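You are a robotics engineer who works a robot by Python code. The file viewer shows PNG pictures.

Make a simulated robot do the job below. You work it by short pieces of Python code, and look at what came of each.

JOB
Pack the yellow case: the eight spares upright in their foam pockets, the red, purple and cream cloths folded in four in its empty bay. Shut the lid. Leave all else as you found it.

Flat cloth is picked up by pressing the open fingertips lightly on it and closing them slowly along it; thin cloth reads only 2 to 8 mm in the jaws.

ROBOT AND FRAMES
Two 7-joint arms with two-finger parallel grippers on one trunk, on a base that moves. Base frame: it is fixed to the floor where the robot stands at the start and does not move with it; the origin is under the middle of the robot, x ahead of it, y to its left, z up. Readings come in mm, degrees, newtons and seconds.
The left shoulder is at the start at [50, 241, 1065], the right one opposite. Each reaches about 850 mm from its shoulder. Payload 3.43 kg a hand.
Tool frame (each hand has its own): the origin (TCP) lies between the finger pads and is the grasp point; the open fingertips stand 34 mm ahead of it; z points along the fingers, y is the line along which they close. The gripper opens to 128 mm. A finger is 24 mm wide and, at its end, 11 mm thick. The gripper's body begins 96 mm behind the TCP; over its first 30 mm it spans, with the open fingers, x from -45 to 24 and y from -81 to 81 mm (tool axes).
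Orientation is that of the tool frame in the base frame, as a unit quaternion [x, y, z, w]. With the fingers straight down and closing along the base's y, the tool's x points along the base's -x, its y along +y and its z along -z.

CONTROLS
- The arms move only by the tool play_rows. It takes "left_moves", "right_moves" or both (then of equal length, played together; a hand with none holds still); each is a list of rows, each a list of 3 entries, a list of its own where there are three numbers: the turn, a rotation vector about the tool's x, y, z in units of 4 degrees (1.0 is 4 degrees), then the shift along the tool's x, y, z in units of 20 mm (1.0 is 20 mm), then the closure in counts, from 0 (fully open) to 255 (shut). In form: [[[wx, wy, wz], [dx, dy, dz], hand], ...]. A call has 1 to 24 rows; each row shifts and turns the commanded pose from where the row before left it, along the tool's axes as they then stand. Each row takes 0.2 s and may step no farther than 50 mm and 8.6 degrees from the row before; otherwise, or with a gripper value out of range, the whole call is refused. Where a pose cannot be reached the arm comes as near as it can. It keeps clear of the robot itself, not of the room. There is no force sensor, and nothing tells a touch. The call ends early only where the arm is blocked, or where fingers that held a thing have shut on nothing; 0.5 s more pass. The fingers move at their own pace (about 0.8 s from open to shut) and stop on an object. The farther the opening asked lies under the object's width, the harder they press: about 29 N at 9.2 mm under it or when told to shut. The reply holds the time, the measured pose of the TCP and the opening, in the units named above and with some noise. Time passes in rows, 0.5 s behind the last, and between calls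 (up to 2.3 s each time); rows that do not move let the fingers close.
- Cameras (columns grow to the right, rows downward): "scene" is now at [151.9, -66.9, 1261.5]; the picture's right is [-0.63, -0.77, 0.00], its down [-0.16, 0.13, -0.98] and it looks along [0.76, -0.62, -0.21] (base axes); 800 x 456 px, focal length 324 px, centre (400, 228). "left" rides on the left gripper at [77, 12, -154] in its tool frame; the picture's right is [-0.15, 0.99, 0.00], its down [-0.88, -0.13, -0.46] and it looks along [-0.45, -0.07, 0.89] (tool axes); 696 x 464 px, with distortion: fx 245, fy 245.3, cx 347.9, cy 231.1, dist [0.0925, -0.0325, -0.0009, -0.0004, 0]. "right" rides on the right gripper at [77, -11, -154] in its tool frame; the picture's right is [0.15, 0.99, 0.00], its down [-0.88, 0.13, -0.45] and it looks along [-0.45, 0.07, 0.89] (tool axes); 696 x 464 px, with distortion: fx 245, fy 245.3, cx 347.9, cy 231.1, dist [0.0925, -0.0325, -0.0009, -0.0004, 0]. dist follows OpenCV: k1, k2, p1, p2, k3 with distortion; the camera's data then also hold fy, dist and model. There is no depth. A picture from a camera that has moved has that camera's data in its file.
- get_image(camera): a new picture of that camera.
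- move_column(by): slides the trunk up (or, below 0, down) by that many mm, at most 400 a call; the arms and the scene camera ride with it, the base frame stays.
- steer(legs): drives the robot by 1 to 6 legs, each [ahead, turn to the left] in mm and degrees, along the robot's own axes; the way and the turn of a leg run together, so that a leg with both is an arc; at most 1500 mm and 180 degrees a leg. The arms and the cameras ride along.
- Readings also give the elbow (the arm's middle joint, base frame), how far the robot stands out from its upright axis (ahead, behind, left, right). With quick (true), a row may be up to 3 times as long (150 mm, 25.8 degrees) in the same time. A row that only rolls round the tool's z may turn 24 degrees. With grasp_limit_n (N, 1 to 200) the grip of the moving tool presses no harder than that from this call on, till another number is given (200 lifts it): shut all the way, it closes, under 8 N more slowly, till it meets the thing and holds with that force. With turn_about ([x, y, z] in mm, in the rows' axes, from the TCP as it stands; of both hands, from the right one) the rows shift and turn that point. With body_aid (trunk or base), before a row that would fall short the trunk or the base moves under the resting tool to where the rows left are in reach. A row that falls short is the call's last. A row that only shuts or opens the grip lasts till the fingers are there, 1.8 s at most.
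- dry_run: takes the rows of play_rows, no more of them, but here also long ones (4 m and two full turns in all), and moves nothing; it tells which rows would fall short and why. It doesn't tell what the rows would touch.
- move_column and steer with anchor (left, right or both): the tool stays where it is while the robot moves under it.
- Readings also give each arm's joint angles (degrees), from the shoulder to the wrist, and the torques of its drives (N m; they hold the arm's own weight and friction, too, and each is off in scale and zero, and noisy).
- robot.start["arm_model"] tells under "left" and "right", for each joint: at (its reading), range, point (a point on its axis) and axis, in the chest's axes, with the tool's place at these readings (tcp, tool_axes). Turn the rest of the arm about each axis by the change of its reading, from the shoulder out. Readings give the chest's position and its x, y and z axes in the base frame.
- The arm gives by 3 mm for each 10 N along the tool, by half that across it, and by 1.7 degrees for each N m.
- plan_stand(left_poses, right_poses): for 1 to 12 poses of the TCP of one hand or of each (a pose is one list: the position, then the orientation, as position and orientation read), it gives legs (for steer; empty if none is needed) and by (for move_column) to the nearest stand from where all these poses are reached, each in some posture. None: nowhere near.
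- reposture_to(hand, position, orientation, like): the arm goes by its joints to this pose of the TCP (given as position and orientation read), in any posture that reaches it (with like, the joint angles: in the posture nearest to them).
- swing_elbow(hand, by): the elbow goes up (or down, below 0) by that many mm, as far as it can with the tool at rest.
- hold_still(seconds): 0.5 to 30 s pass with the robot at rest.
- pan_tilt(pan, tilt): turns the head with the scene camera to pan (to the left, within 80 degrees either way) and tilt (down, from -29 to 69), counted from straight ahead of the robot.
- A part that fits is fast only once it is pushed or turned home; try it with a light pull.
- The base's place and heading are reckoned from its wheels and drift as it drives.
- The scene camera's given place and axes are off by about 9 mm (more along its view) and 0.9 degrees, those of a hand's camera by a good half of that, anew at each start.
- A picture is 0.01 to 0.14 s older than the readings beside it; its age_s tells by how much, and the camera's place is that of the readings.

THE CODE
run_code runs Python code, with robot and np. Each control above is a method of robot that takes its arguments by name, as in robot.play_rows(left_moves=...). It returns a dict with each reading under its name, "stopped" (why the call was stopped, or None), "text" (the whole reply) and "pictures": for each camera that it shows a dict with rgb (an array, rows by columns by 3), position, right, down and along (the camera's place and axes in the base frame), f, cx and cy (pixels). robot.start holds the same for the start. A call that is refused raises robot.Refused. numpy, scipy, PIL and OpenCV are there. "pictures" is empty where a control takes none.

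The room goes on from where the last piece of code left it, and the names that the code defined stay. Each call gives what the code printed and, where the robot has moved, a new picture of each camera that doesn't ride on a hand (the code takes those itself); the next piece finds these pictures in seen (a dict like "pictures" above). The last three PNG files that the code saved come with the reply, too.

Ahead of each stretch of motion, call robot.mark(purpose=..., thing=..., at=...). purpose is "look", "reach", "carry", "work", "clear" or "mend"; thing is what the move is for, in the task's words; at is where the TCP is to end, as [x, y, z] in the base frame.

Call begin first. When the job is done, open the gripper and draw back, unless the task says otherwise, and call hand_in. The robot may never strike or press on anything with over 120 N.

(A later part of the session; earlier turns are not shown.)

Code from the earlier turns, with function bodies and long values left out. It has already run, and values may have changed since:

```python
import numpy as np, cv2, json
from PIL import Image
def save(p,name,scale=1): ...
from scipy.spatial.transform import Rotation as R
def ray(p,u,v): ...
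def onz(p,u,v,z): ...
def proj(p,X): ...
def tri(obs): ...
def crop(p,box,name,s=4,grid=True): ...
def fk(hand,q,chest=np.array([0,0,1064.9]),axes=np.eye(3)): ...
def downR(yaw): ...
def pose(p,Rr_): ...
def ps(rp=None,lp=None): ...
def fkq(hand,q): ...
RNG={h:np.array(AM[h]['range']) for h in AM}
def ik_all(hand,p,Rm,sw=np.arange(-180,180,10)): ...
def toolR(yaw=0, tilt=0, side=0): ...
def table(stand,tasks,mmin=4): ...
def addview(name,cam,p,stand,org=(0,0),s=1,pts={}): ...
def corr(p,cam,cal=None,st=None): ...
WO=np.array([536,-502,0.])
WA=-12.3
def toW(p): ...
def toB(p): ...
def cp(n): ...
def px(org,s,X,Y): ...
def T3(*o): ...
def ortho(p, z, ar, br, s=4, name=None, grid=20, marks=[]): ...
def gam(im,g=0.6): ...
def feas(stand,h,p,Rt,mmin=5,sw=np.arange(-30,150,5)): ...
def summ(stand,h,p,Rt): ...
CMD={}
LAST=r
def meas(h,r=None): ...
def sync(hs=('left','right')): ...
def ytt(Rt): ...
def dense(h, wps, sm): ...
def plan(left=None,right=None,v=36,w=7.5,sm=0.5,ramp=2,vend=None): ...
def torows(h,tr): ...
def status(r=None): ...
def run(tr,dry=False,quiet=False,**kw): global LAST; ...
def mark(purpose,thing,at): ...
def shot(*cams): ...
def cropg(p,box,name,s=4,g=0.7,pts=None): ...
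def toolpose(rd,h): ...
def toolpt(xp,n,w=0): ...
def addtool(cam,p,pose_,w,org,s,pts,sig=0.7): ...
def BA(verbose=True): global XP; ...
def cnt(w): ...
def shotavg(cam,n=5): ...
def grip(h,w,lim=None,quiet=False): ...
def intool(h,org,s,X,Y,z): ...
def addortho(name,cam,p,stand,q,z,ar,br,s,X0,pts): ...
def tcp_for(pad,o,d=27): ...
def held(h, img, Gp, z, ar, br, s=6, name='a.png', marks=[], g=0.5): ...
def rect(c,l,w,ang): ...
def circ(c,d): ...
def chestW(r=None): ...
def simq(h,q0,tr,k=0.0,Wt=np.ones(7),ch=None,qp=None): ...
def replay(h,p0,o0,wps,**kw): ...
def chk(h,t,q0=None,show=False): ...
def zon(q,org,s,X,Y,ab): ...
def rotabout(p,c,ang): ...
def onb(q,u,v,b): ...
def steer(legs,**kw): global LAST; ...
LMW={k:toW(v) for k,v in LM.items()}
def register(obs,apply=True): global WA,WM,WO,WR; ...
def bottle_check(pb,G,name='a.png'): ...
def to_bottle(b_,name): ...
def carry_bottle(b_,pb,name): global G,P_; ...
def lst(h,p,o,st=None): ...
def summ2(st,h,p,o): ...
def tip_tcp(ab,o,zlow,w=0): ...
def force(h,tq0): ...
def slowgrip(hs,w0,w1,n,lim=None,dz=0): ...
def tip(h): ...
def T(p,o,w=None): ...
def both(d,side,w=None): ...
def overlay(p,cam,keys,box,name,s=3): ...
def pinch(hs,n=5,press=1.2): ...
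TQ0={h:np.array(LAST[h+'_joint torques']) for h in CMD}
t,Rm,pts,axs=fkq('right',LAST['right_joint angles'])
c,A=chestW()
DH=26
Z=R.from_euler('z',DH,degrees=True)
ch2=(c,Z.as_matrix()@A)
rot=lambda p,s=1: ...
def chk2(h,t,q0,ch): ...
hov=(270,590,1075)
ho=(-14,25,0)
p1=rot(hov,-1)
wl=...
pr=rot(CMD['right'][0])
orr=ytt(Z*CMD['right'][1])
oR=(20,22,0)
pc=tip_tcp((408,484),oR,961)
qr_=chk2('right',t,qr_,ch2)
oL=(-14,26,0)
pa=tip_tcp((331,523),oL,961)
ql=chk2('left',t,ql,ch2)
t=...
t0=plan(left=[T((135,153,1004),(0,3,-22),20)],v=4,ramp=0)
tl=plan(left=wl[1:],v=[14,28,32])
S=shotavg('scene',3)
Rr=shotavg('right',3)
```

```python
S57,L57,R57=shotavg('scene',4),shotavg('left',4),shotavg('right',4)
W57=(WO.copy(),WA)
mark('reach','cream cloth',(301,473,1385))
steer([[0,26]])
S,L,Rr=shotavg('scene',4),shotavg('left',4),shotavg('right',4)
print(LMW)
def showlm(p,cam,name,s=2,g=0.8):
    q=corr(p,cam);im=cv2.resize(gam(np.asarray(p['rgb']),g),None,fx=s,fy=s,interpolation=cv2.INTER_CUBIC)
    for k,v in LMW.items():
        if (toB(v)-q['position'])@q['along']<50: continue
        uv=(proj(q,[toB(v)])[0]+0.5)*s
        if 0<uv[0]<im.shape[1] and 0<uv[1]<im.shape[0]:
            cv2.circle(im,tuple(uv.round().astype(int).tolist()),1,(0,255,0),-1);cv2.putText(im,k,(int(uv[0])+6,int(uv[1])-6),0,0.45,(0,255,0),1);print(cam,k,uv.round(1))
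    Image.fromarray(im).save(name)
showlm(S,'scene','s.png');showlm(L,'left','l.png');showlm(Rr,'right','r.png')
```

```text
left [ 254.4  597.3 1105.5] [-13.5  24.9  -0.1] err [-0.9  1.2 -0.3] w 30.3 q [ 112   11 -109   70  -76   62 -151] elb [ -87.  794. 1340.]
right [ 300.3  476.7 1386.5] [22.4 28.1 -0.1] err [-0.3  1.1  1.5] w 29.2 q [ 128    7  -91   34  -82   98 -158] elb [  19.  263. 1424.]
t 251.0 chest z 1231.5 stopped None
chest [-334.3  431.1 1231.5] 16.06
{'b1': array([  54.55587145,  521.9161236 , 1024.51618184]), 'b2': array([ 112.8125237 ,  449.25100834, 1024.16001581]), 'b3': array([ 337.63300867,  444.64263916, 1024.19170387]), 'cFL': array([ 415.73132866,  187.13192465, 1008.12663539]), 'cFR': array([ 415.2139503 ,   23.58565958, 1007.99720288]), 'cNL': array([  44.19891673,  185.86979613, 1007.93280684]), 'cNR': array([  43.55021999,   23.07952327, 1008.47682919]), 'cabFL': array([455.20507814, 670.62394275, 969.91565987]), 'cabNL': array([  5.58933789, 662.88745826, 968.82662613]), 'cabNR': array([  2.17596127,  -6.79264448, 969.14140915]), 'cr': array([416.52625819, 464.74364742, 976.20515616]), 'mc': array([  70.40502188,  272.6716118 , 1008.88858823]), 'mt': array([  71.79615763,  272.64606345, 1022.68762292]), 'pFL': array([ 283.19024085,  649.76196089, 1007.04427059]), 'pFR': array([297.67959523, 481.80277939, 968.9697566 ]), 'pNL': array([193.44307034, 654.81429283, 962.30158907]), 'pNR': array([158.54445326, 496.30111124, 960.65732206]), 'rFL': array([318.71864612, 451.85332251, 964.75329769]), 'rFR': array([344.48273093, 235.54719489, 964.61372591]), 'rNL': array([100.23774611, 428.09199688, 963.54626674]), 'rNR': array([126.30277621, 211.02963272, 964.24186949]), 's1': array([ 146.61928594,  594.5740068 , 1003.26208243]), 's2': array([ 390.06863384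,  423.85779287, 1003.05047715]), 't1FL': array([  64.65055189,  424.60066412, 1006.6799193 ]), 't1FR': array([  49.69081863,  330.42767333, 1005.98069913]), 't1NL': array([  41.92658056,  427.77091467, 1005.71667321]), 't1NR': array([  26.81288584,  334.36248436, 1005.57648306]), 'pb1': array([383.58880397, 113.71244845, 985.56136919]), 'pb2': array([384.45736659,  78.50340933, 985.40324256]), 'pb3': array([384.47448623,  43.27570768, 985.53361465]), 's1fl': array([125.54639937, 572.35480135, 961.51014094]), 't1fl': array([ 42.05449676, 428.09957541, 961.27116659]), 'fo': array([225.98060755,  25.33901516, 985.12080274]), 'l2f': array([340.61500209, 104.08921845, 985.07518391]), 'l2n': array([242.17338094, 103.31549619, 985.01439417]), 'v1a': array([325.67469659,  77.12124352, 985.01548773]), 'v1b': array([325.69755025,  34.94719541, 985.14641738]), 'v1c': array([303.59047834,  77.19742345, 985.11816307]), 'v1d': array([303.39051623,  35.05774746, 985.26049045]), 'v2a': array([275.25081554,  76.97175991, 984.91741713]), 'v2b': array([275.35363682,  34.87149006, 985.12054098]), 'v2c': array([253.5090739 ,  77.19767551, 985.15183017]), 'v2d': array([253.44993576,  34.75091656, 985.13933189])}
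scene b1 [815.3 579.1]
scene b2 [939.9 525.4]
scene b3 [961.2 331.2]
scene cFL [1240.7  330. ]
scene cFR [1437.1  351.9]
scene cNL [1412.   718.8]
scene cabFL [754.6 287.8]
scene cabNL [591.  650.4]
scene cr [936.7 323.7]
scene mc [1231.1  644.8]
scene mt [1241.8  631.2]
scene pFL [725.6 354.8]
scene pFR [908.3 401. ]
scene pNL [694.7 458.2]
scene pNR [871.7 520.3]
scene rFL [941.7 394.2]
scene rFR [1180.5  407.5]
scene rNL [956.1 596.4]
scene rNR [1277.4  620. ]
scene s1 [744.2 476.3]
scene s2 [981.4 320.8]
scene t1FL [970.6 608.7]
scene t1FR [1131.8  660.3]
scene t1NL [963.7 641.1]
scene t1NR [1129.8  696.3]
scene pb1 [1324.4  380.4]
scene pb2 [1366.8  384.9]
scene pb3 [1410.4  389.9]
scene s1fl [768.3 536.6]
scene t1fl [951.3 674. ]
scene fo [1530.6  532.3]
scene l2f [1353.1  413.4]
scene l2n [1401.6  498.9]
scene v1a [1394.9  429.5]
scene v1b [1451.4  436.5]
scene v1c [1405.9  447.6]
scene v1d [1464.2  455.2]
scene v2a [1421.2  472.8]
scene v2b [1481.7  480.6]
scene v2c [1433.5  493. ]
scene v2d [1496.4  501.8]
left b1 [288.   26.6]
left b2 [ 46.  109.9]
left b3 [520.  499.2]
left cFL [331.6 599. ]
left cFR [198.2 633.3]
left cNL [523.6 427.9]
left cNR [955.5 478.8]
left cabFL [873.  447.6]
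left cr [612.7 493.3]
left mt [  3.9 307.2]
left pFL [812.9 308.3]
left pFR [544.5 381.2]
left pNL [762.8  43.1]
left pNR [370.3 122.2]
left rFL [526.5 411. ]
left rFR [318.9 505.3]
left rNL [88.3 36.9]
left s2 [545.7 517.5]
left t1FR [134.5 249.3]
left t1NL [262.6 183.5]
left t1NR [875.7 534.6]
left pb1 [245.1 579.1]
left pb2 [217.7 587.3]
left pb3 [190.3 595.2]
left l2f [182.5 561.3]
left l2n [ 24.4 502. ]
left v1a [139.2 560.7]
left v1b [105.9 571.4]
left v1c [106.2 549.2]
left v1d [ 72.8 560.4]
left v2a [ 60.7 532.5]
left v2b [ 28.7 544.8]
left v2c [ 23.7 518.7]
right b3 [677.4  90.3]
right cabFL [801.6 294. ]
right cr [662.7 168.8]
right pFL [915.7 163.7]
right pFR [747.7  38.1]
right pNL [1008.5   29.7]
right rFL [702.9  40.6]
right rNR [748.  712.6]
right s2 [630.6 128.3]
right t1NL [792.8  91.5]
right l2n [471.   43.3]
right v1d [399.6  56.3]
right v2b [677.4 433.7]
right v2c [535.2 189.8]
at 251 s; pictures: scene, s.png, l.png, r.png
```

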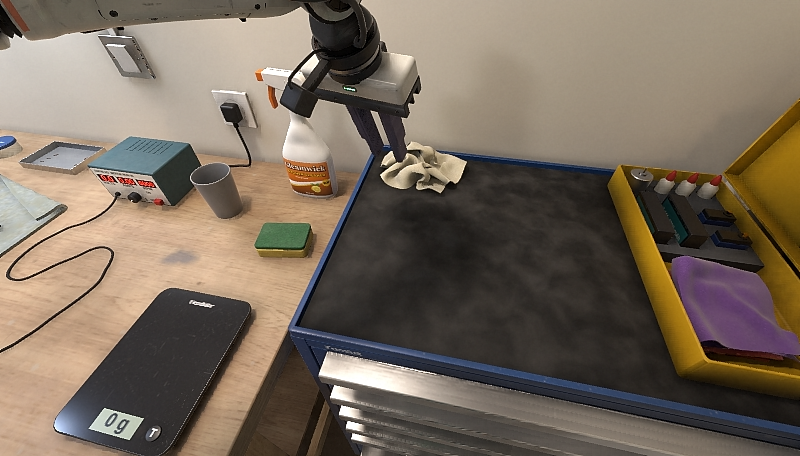

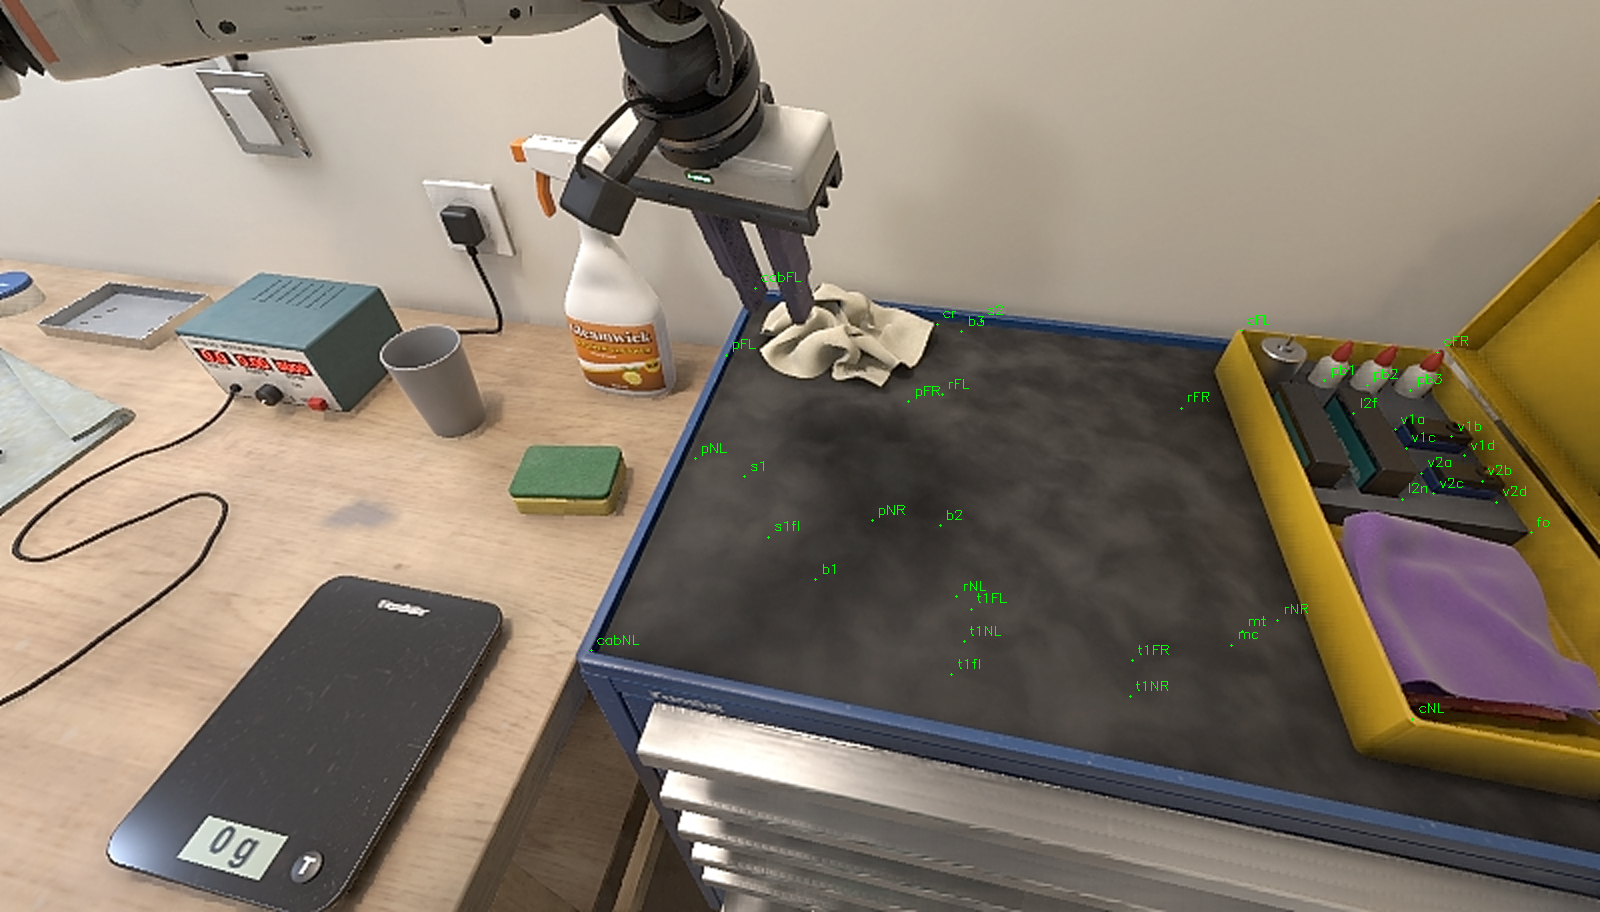

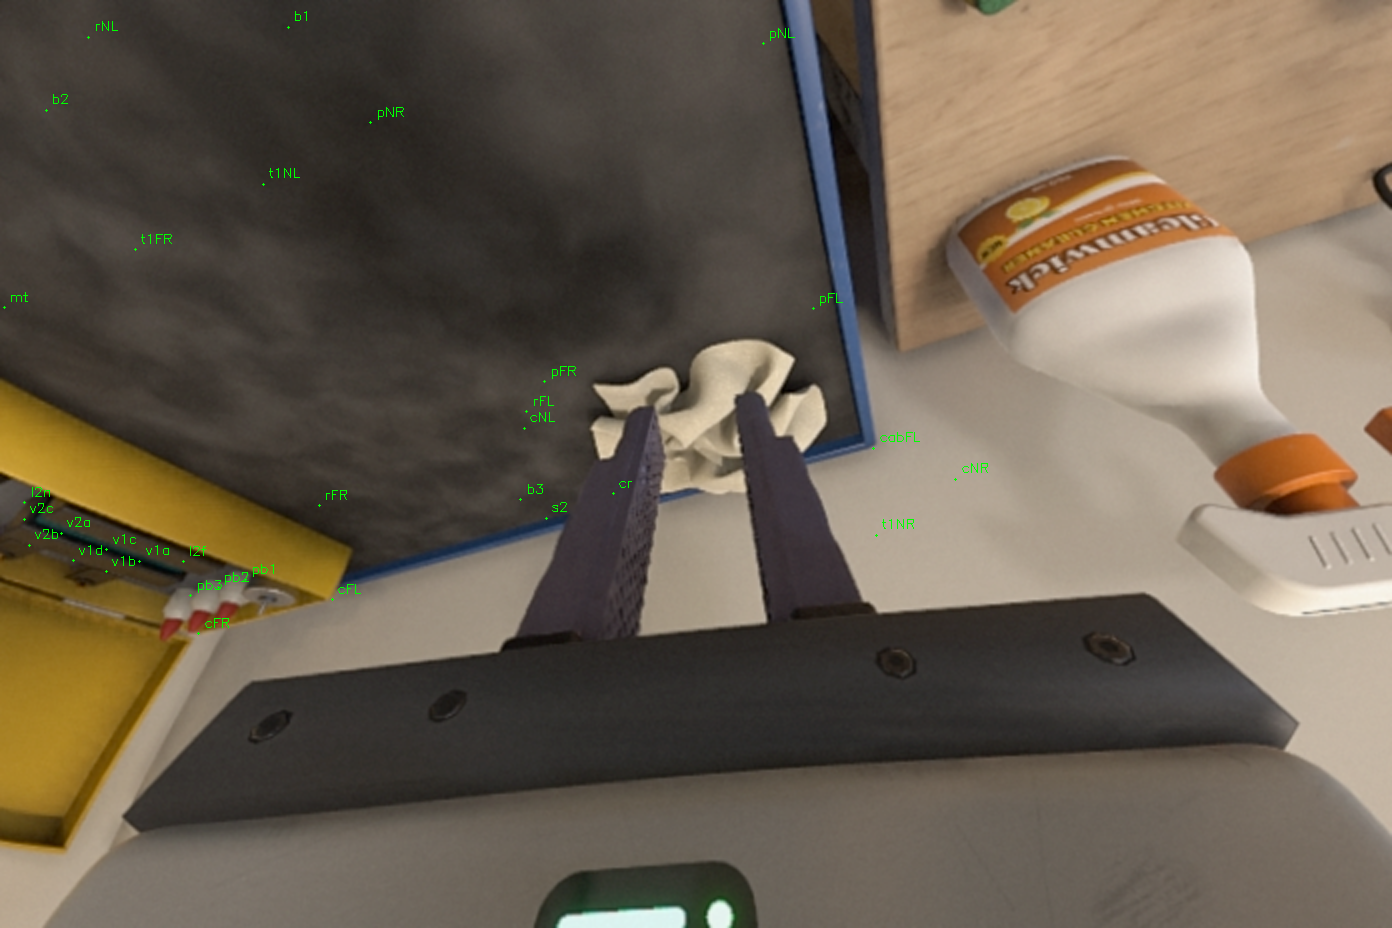

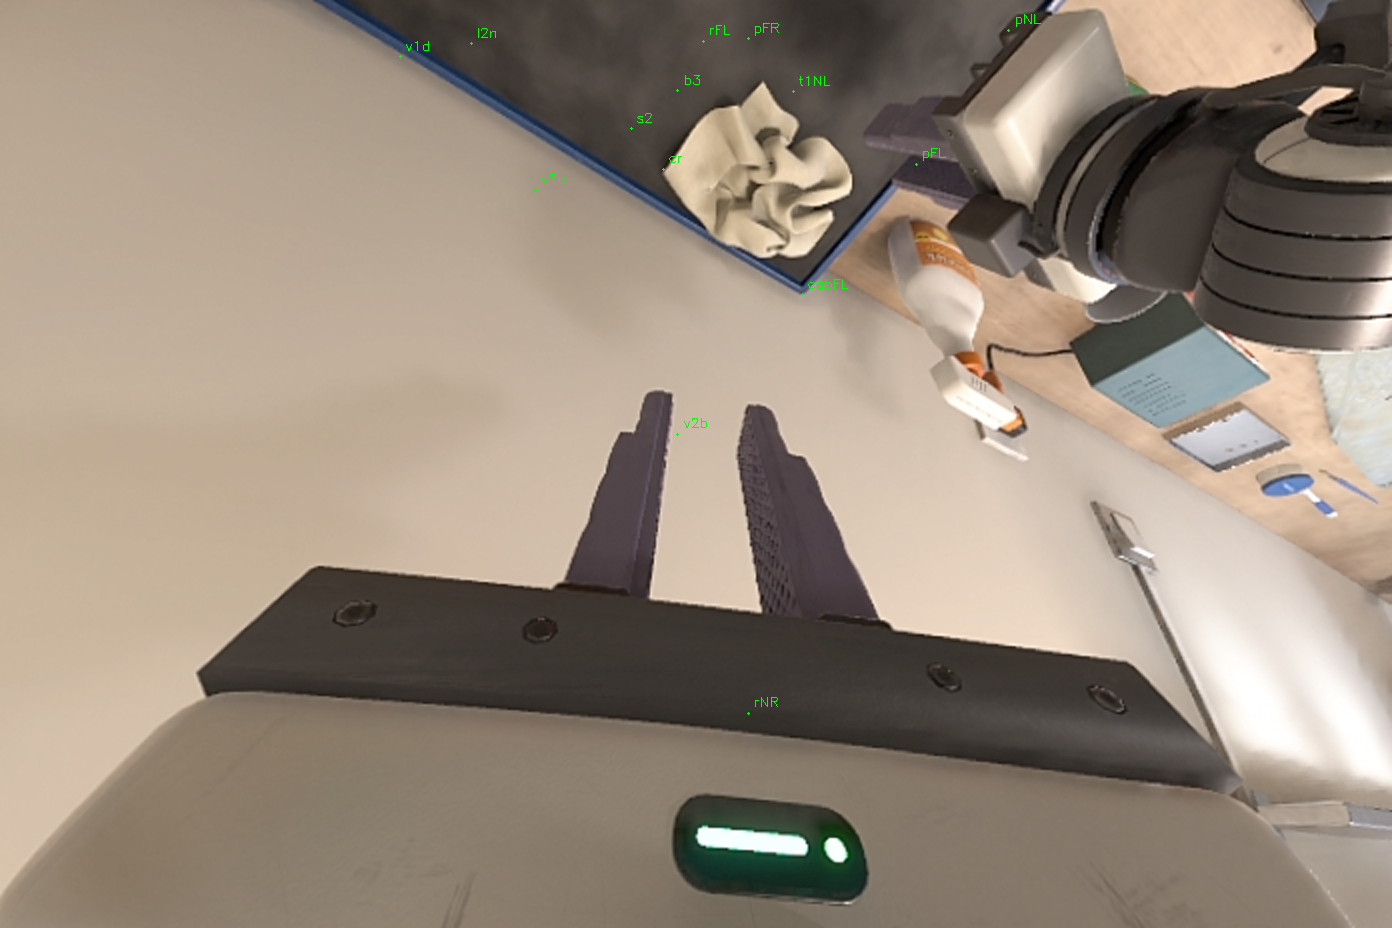

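```python
from scipy.spatial import cKDTree
def boxpts(x,y,z,st=12):
    g=np.meshgrid(*[np.linspace(a,b,max(2,int((b-a)/st)+1)) for a,b in (x,y,z)],indexing='ij');return np.stack([k.ravel() for k in g],1)
HP=np.vstack([boxpts((-12,12),(-35,35),(-96,34)),boxpts((-45,24),(-81,81),(-160,-96)),boxpts((-45,45),(-45,45),(-290,-160)),boxpts((24,110),(-35,35),(-200,-135))])
def hp(x): return toolR(*x[3:6]).apply(HP)+x[:3]
def gap(tr):
    cur={h:np.r_[CMD[h][0],ytt(CMD[h][1])] for h in CMD};n=len(next(iter(tr.values())))
    d=[cKDTree(hp(tr['left'][i] if 'left' in tr else cur['left'])).query(hp(tr['right'][i] if 'right' in tr else cur['right']))[0].min() for i in range(n)]
    print('hand gap',np.round(d));return min(d)
oR=(20,22,0);pc=tip_tcp((408,484),oR,961)
wr=[T((385,462,1215),(20,24,0)),(pc+[-12,-8,62],oR,30)]
tr=plan(right=wr,v=[36,30]);chk('right',tr['right']);g=gap(tr)
if g>30:
    mark('reach','cream cloth',pc);run(tr)
    S,Rr=shotavg('scene',4),shotavg('right',4);S58,R58=S,Rr
    cropg(Rr,(240,100,500,300),'r.png',5,1.3)
    cropg(S,(360,120,500,210),'s.png',9,1.2)
    ortho(corr(Rr,'right'),968,(290,460),(430,620),6,'o.png')
```

```text
right 13 rows; end q [  99.   17. -100.   50.  -90.   71. -150.] margins [43. 31. 47. 34. 74. 18. 14.] elbow b min 226.0 z min 1274.0 end [  88.  229. 1274.] err 0.0
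hand gap [92. 88. 91. 93. 96. 87. 77. 67. 57. 49. 42. 41. 43.]
left [ 254.3  597.2 1105.6] [-13.5  24.9  -0.1] err [-1.   1.  -0.2] w 30.3 q [ 112   11 -109   70  -76   62 -151] elb [ -87.  794. 1340.]
right [ 384.4  472.2 1061.5] [20. 22.  0.] err [0.3 0.6 2.9] w 29.2 q [  98   16  -98   49  -91   72 -150] elb [  88.  231. 1273.]
t 253.9 chest z 1231.5 stopped None
at 254 s; pictures: scene, r.png, s.png, o.png
```

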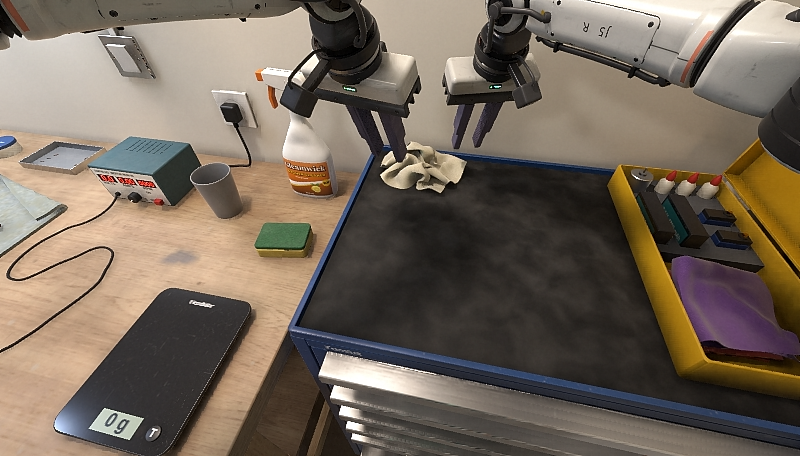

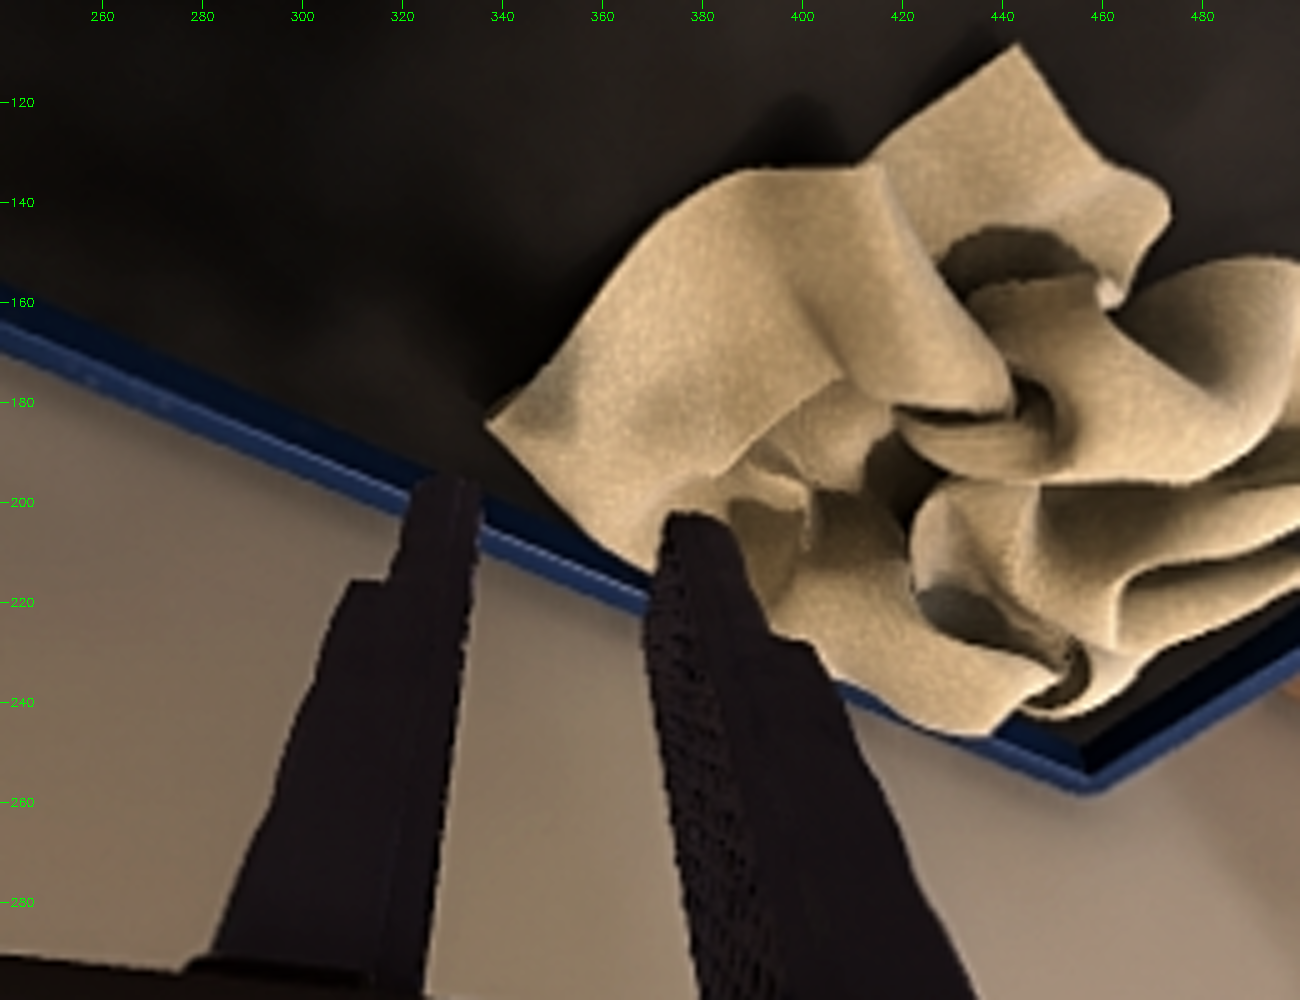

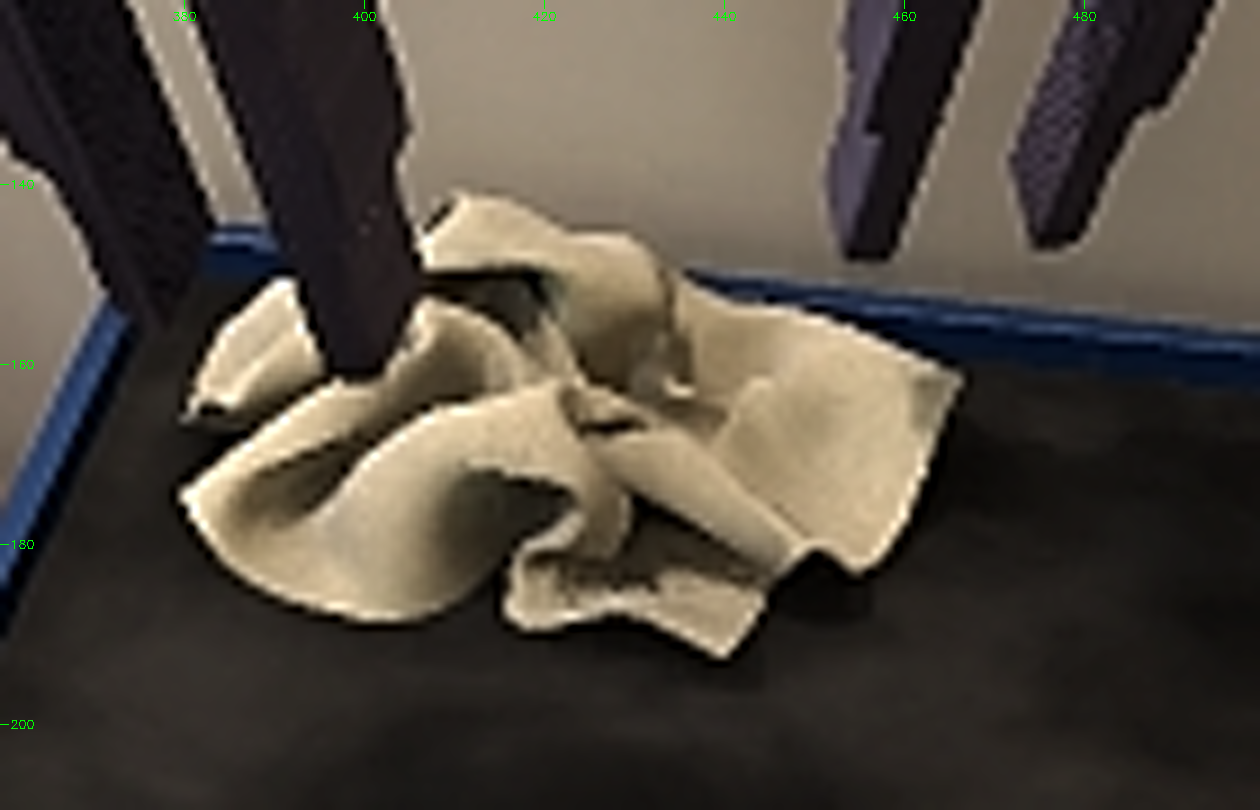

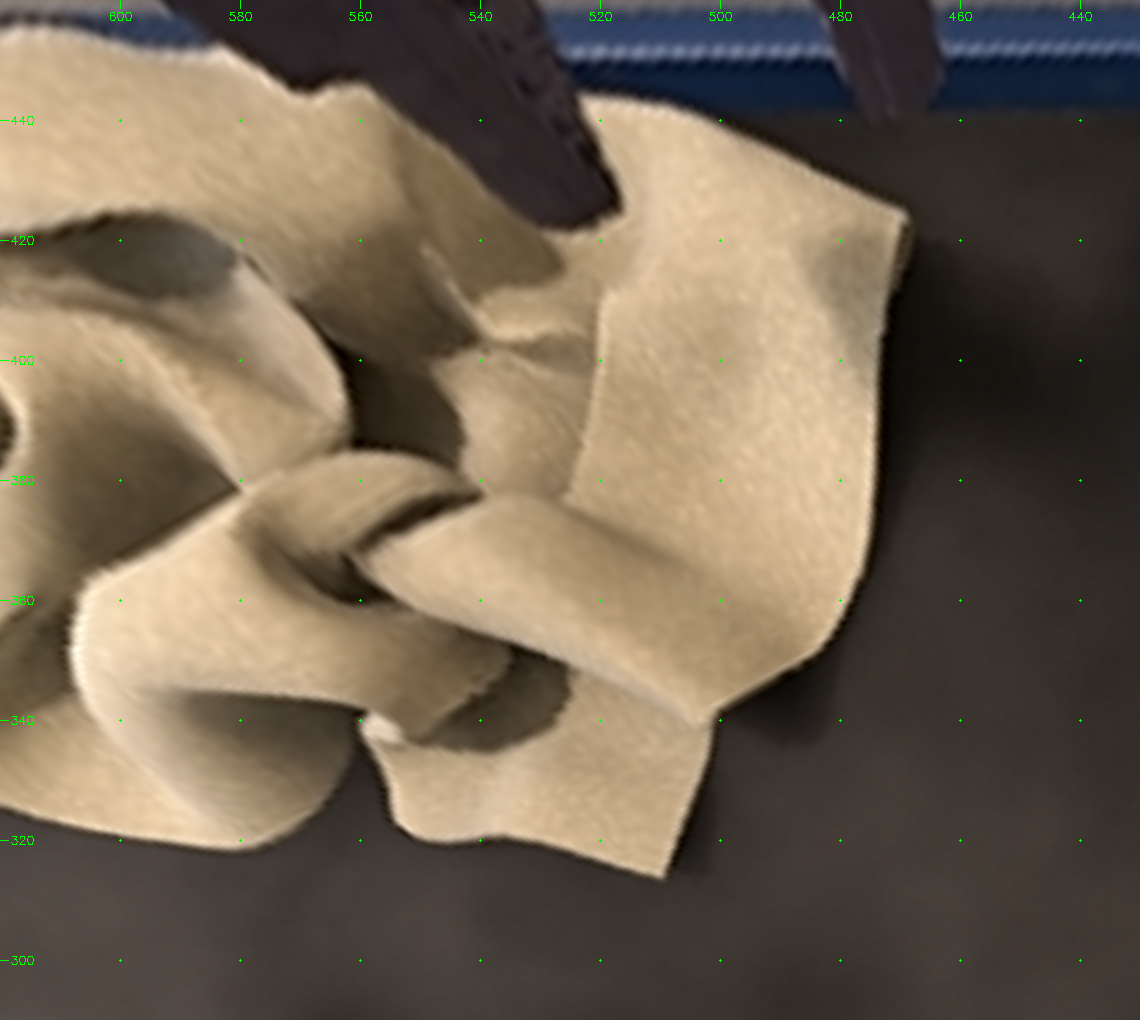

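```python
qs,qr=corr(S58,'scene'),corr(R58,'right')
for n,(s_,r_) in dict(cr=((964,378),(486,425)),A=((724,659),(1018,43)),e3=((508,620),(1172,210)),e4=((765,598),(865,163))).items():
    print(n,T3((qs,*px((360,120),9,*s_)),(qr,*px((240,100),5,*r_))))
oA=(-2,13,0);pa=tip_tcp((329,521),oA,961)
wl=[T((215,665,1105),(-4,22,-6)),T((195,690,1110),(0,20,-10))]
wr=[(pa+[15,-25,52],(6,17,0)),(pa+[-4,0,24],oA,30)]
tr=plan(left=wl,right=wr,v=[26,18]);chk('right',tr['right']);chk('left',tr['left']);g=gap(tr)
```

```text
cr (array([419.9, 467.4, 973.4]), [0.4, 0.4])
A (array([313.2, 509.2, 969. ]), [0.1, 0.1])
e3 (array([323.3, 556.6, 963.3]), [0.4, 0.4])
e4 (array([341.6, 503.2, 963.9]), [0.0, 0.0])
right 9 rows; end q [  96.    6. -101.   47.  -90.   80. -121.] margins [71. 29. 46. 45. 72. 35. 24.] elbow b min 230.0 z min 1262.0 end [  81.  285. 1262.] err 0.0
left 9 rows; end q [ 117.   32. -108.   84.  -69.   68. -148.] margins [53. 35. 38. 60. 88. 47. 21.] elbow b min 799.0 z min 1342.0 end [-157.  885. 1352.] err 0.0
hand gap [46. 51. 59. 65. 70. 71. 70. 69. 69.]
at 254 s; pictures: none, as the robot has not moved
```

```python
wl=[T((215,665,1105),(-4,22,-6)),T((195,690,1110),(0,20,-10)),T((195,690,1110),(0,20,-10))]
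wr=[(pa+[15,-25,52],(6,17,0)),(pa+[-5,0,26],oA,30),(pa+[-1,0,7],oA,30)]
tr=plan(left=wl,right=wr,v=[26,18,10]);g=gap(tr)
mark('reach','cream cloth',pa);run(tr)
TQ0['right']=np.array(LAST['right_joint torques'])
S,Rr=shotavg('scene',3),shotavg('right',3)
cropg(Rr,(240,100,500,300),'r.png',4,1.0)
cropg(S,(360,120,500,210),'s.png',8,1.0)
print(tip('right'))
```

```text
hand gap [46. 53. 61. 67. 71. 70. 69. 69. 69. 69.]
left [ 182.3  697.  1143.4] [  0.3  20.  -10. ] err [-1.3  1.1  1.9] w 30.3 q [ 117   32 -107   85  -69   68 -148] elb [-158.  886. 1353.]
right [ 320.6  521.4 1006.5] [-1.9 13.2  0. ] err [0.2 0.1 2.9] w 29.2 q [  95    6 -101   46  -90   79 -121] elb [  81.  287. 1255.]
t 256.2 chest z 1232.3 stopped None
[328.        521.        970.4744616]
at 256 s; pictures: scene, r.png, s.png
```

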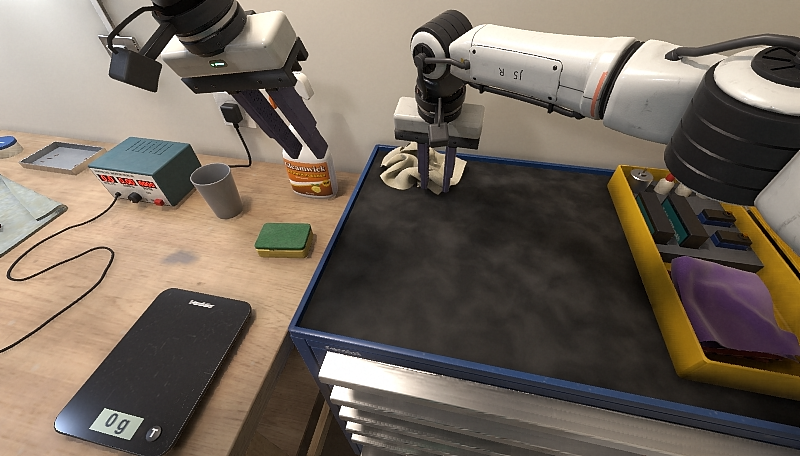

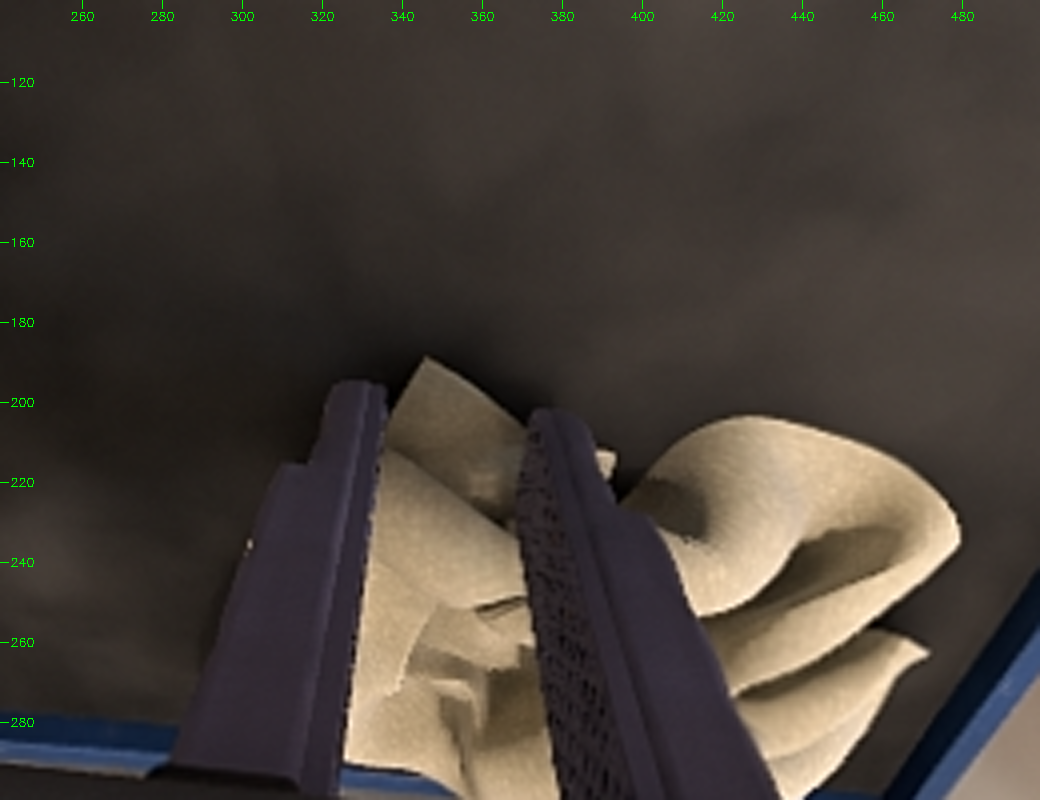

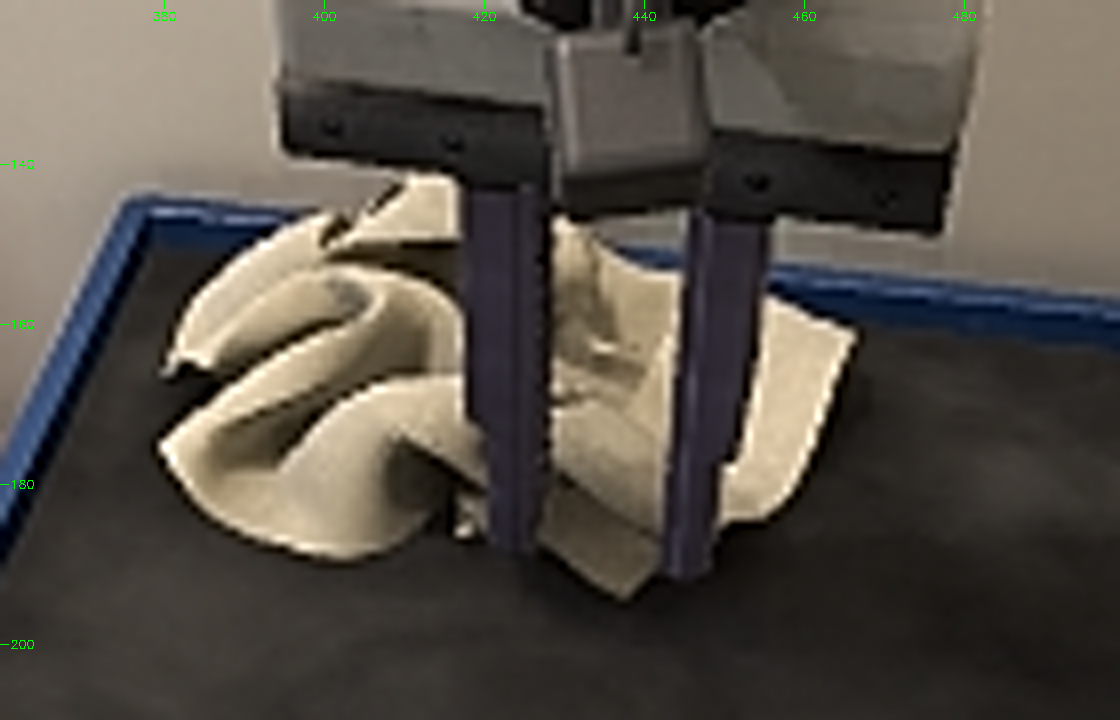

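```python
mark('reach','cream cloth',pa)
run(plan(right=[(pa+[1.5,0,-1.5],oA,30)],v=6,ramp=1))
print(force('right',TQ0['right']))
pinch(['right'],5,1.2)
print(force('right',TQ0['right']))
S,Rr=shotavg('scene',3),shotavg('right',3)
cropg(Rr,(240,100,500,300),'r.png',4,1.0)
cropg(S,(360,120,500,210),'s.png',8,1.0)
```

```text
left [ 182.2  696.9 1143.3] [  0.3  20.  -10. ] err [-1.3  1.   1.8] w 30.3 q [ 117   32 -107   85  -69   68 -148] elb [-158.  886. 1353.]
right [323.4 521.8 997.6] [-1.9 13.2  0. ] err [0.5 0.5 2.5] w 29.2 q [  94    5 -101   45  -91   78 -122] elb [  81.  291. 1249.]
t 257.7 chest z 1232.3 stopped None
[ 0.6  1.  -0.1]
left [ 182.1  696.9 1143.4] [  0.3  20.  -10. ] err [-1.4  1.   1.9] w 30.3 q [ 117   32 -107   85  -69   68 -148] elb [-158.  886. 1353.]
right [323.2 521.6 997.5] [-1.9 12.9  0.2] err [0.3 0.4 3. ] w 8.5 q [  94    5 -101   44  -91   78 -122] elb [  81.  291. 1249.]
t 260.1 chest z 1232.3 stopped None
[1.1 1.3 1.7]
at 260 s; pictures: scene, r.png, s.png
```

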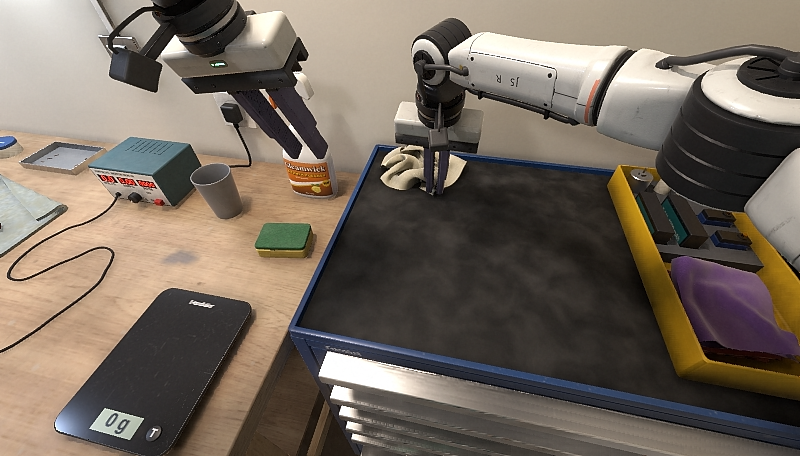

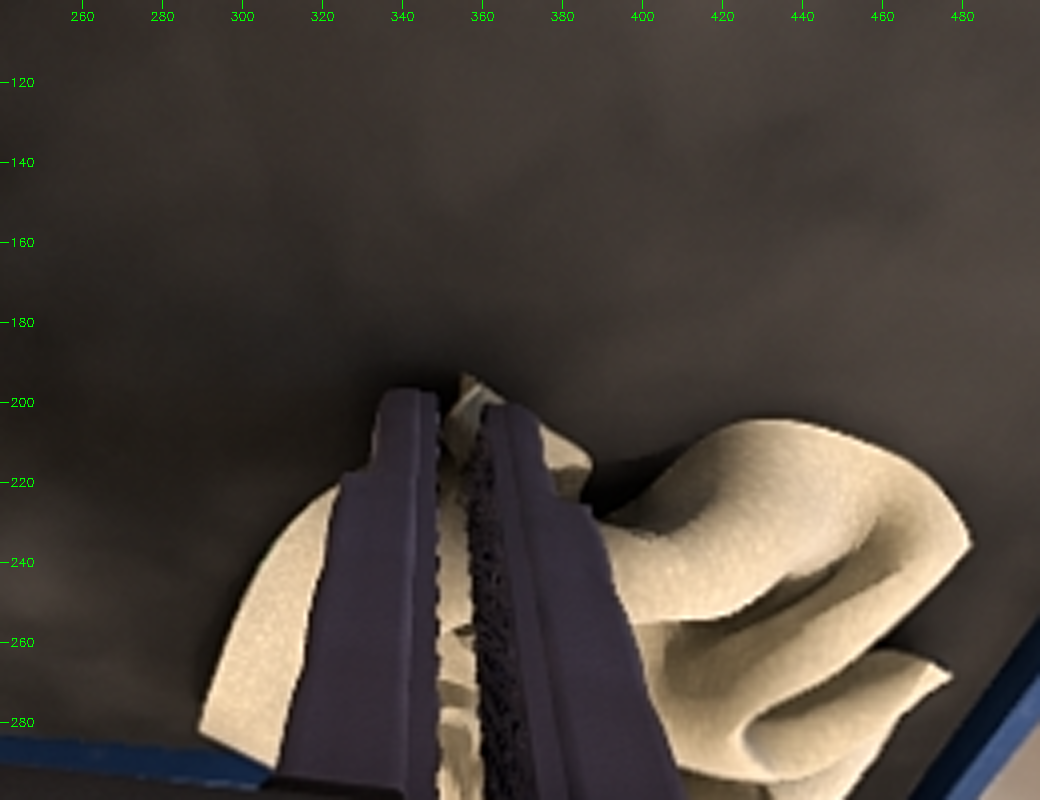

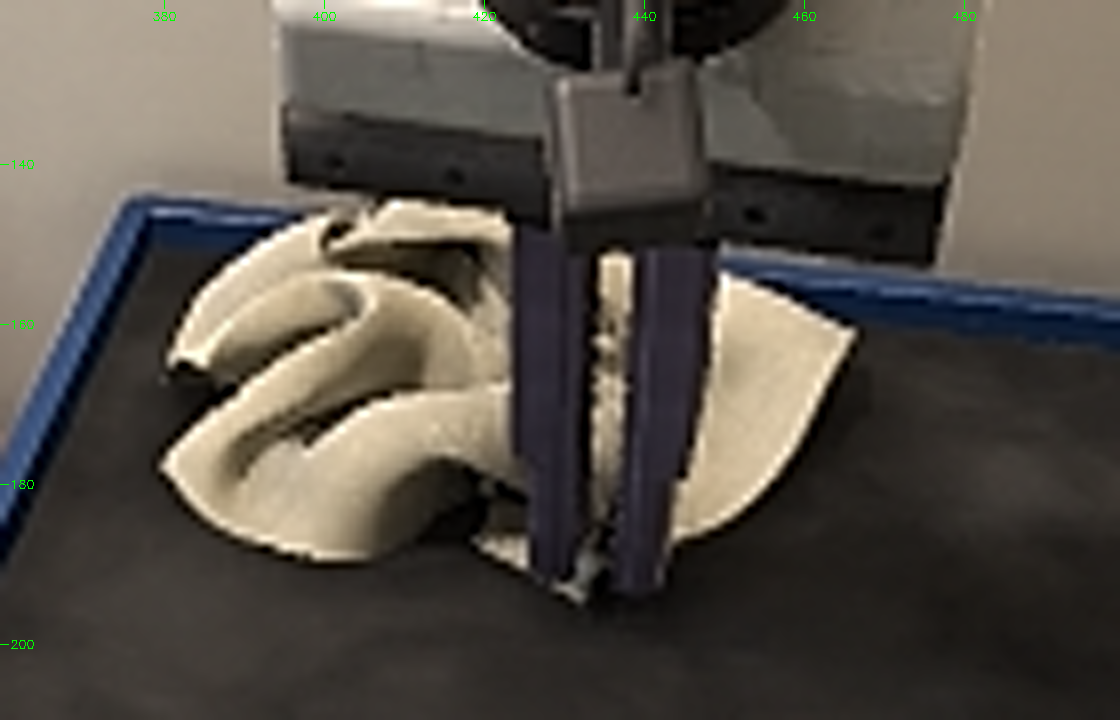

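```python
wr=[T((310,510,1000),(0,12,0)),T((215,455,1020),(3,9,3)),T((110,400,1030),(6,6,6))]
tr=plan(right=wr,v=[14,20,20]);chk('right',tr['right'])
mark('work','cream cloth',wr[-1][0]);run(tr)
S,L,Rr=shotavg('scene',4),shotavg('left',4),shotavg('right',4);S59,L59,R59=S,L,Rr
cropg(S,(340,110,580,330),'s.png',5,1.1)
cropg(L,(0,0,696,464),'l.png',2,1.0)
cropg(Rr,(0,0,696,464),'r.png',2,1.0)
```

```text
right 17 rows; end q [106.  47. -96. 118. -83.  83. -99.] margins [64. 29. 46. 26. 73. 32. 51.] elbow b min 70.0 z min 1250.0 end [  50.   70. 1292.] err 0.0
left [ 182.3  697.  1143.2] [  0.3  20.  -10. ] err [-1.3  1.1  1.7] w 30.3 q [ 117   32 -107   85  -69   68 -148] elb [-158.  886. 1352.]
right [ 106.8  395.9 1065.3] [6.2 6.1 5.8] err [-0.1 -0.2  1.7] w 8.1 q [107  46 -97 118 -82  83 -99] elb [  49.   71. 1297.]
t 263.9 chest z 1231.9 stopped None
at 264 s; pictures: scene, s.png, l.png, r.png
```

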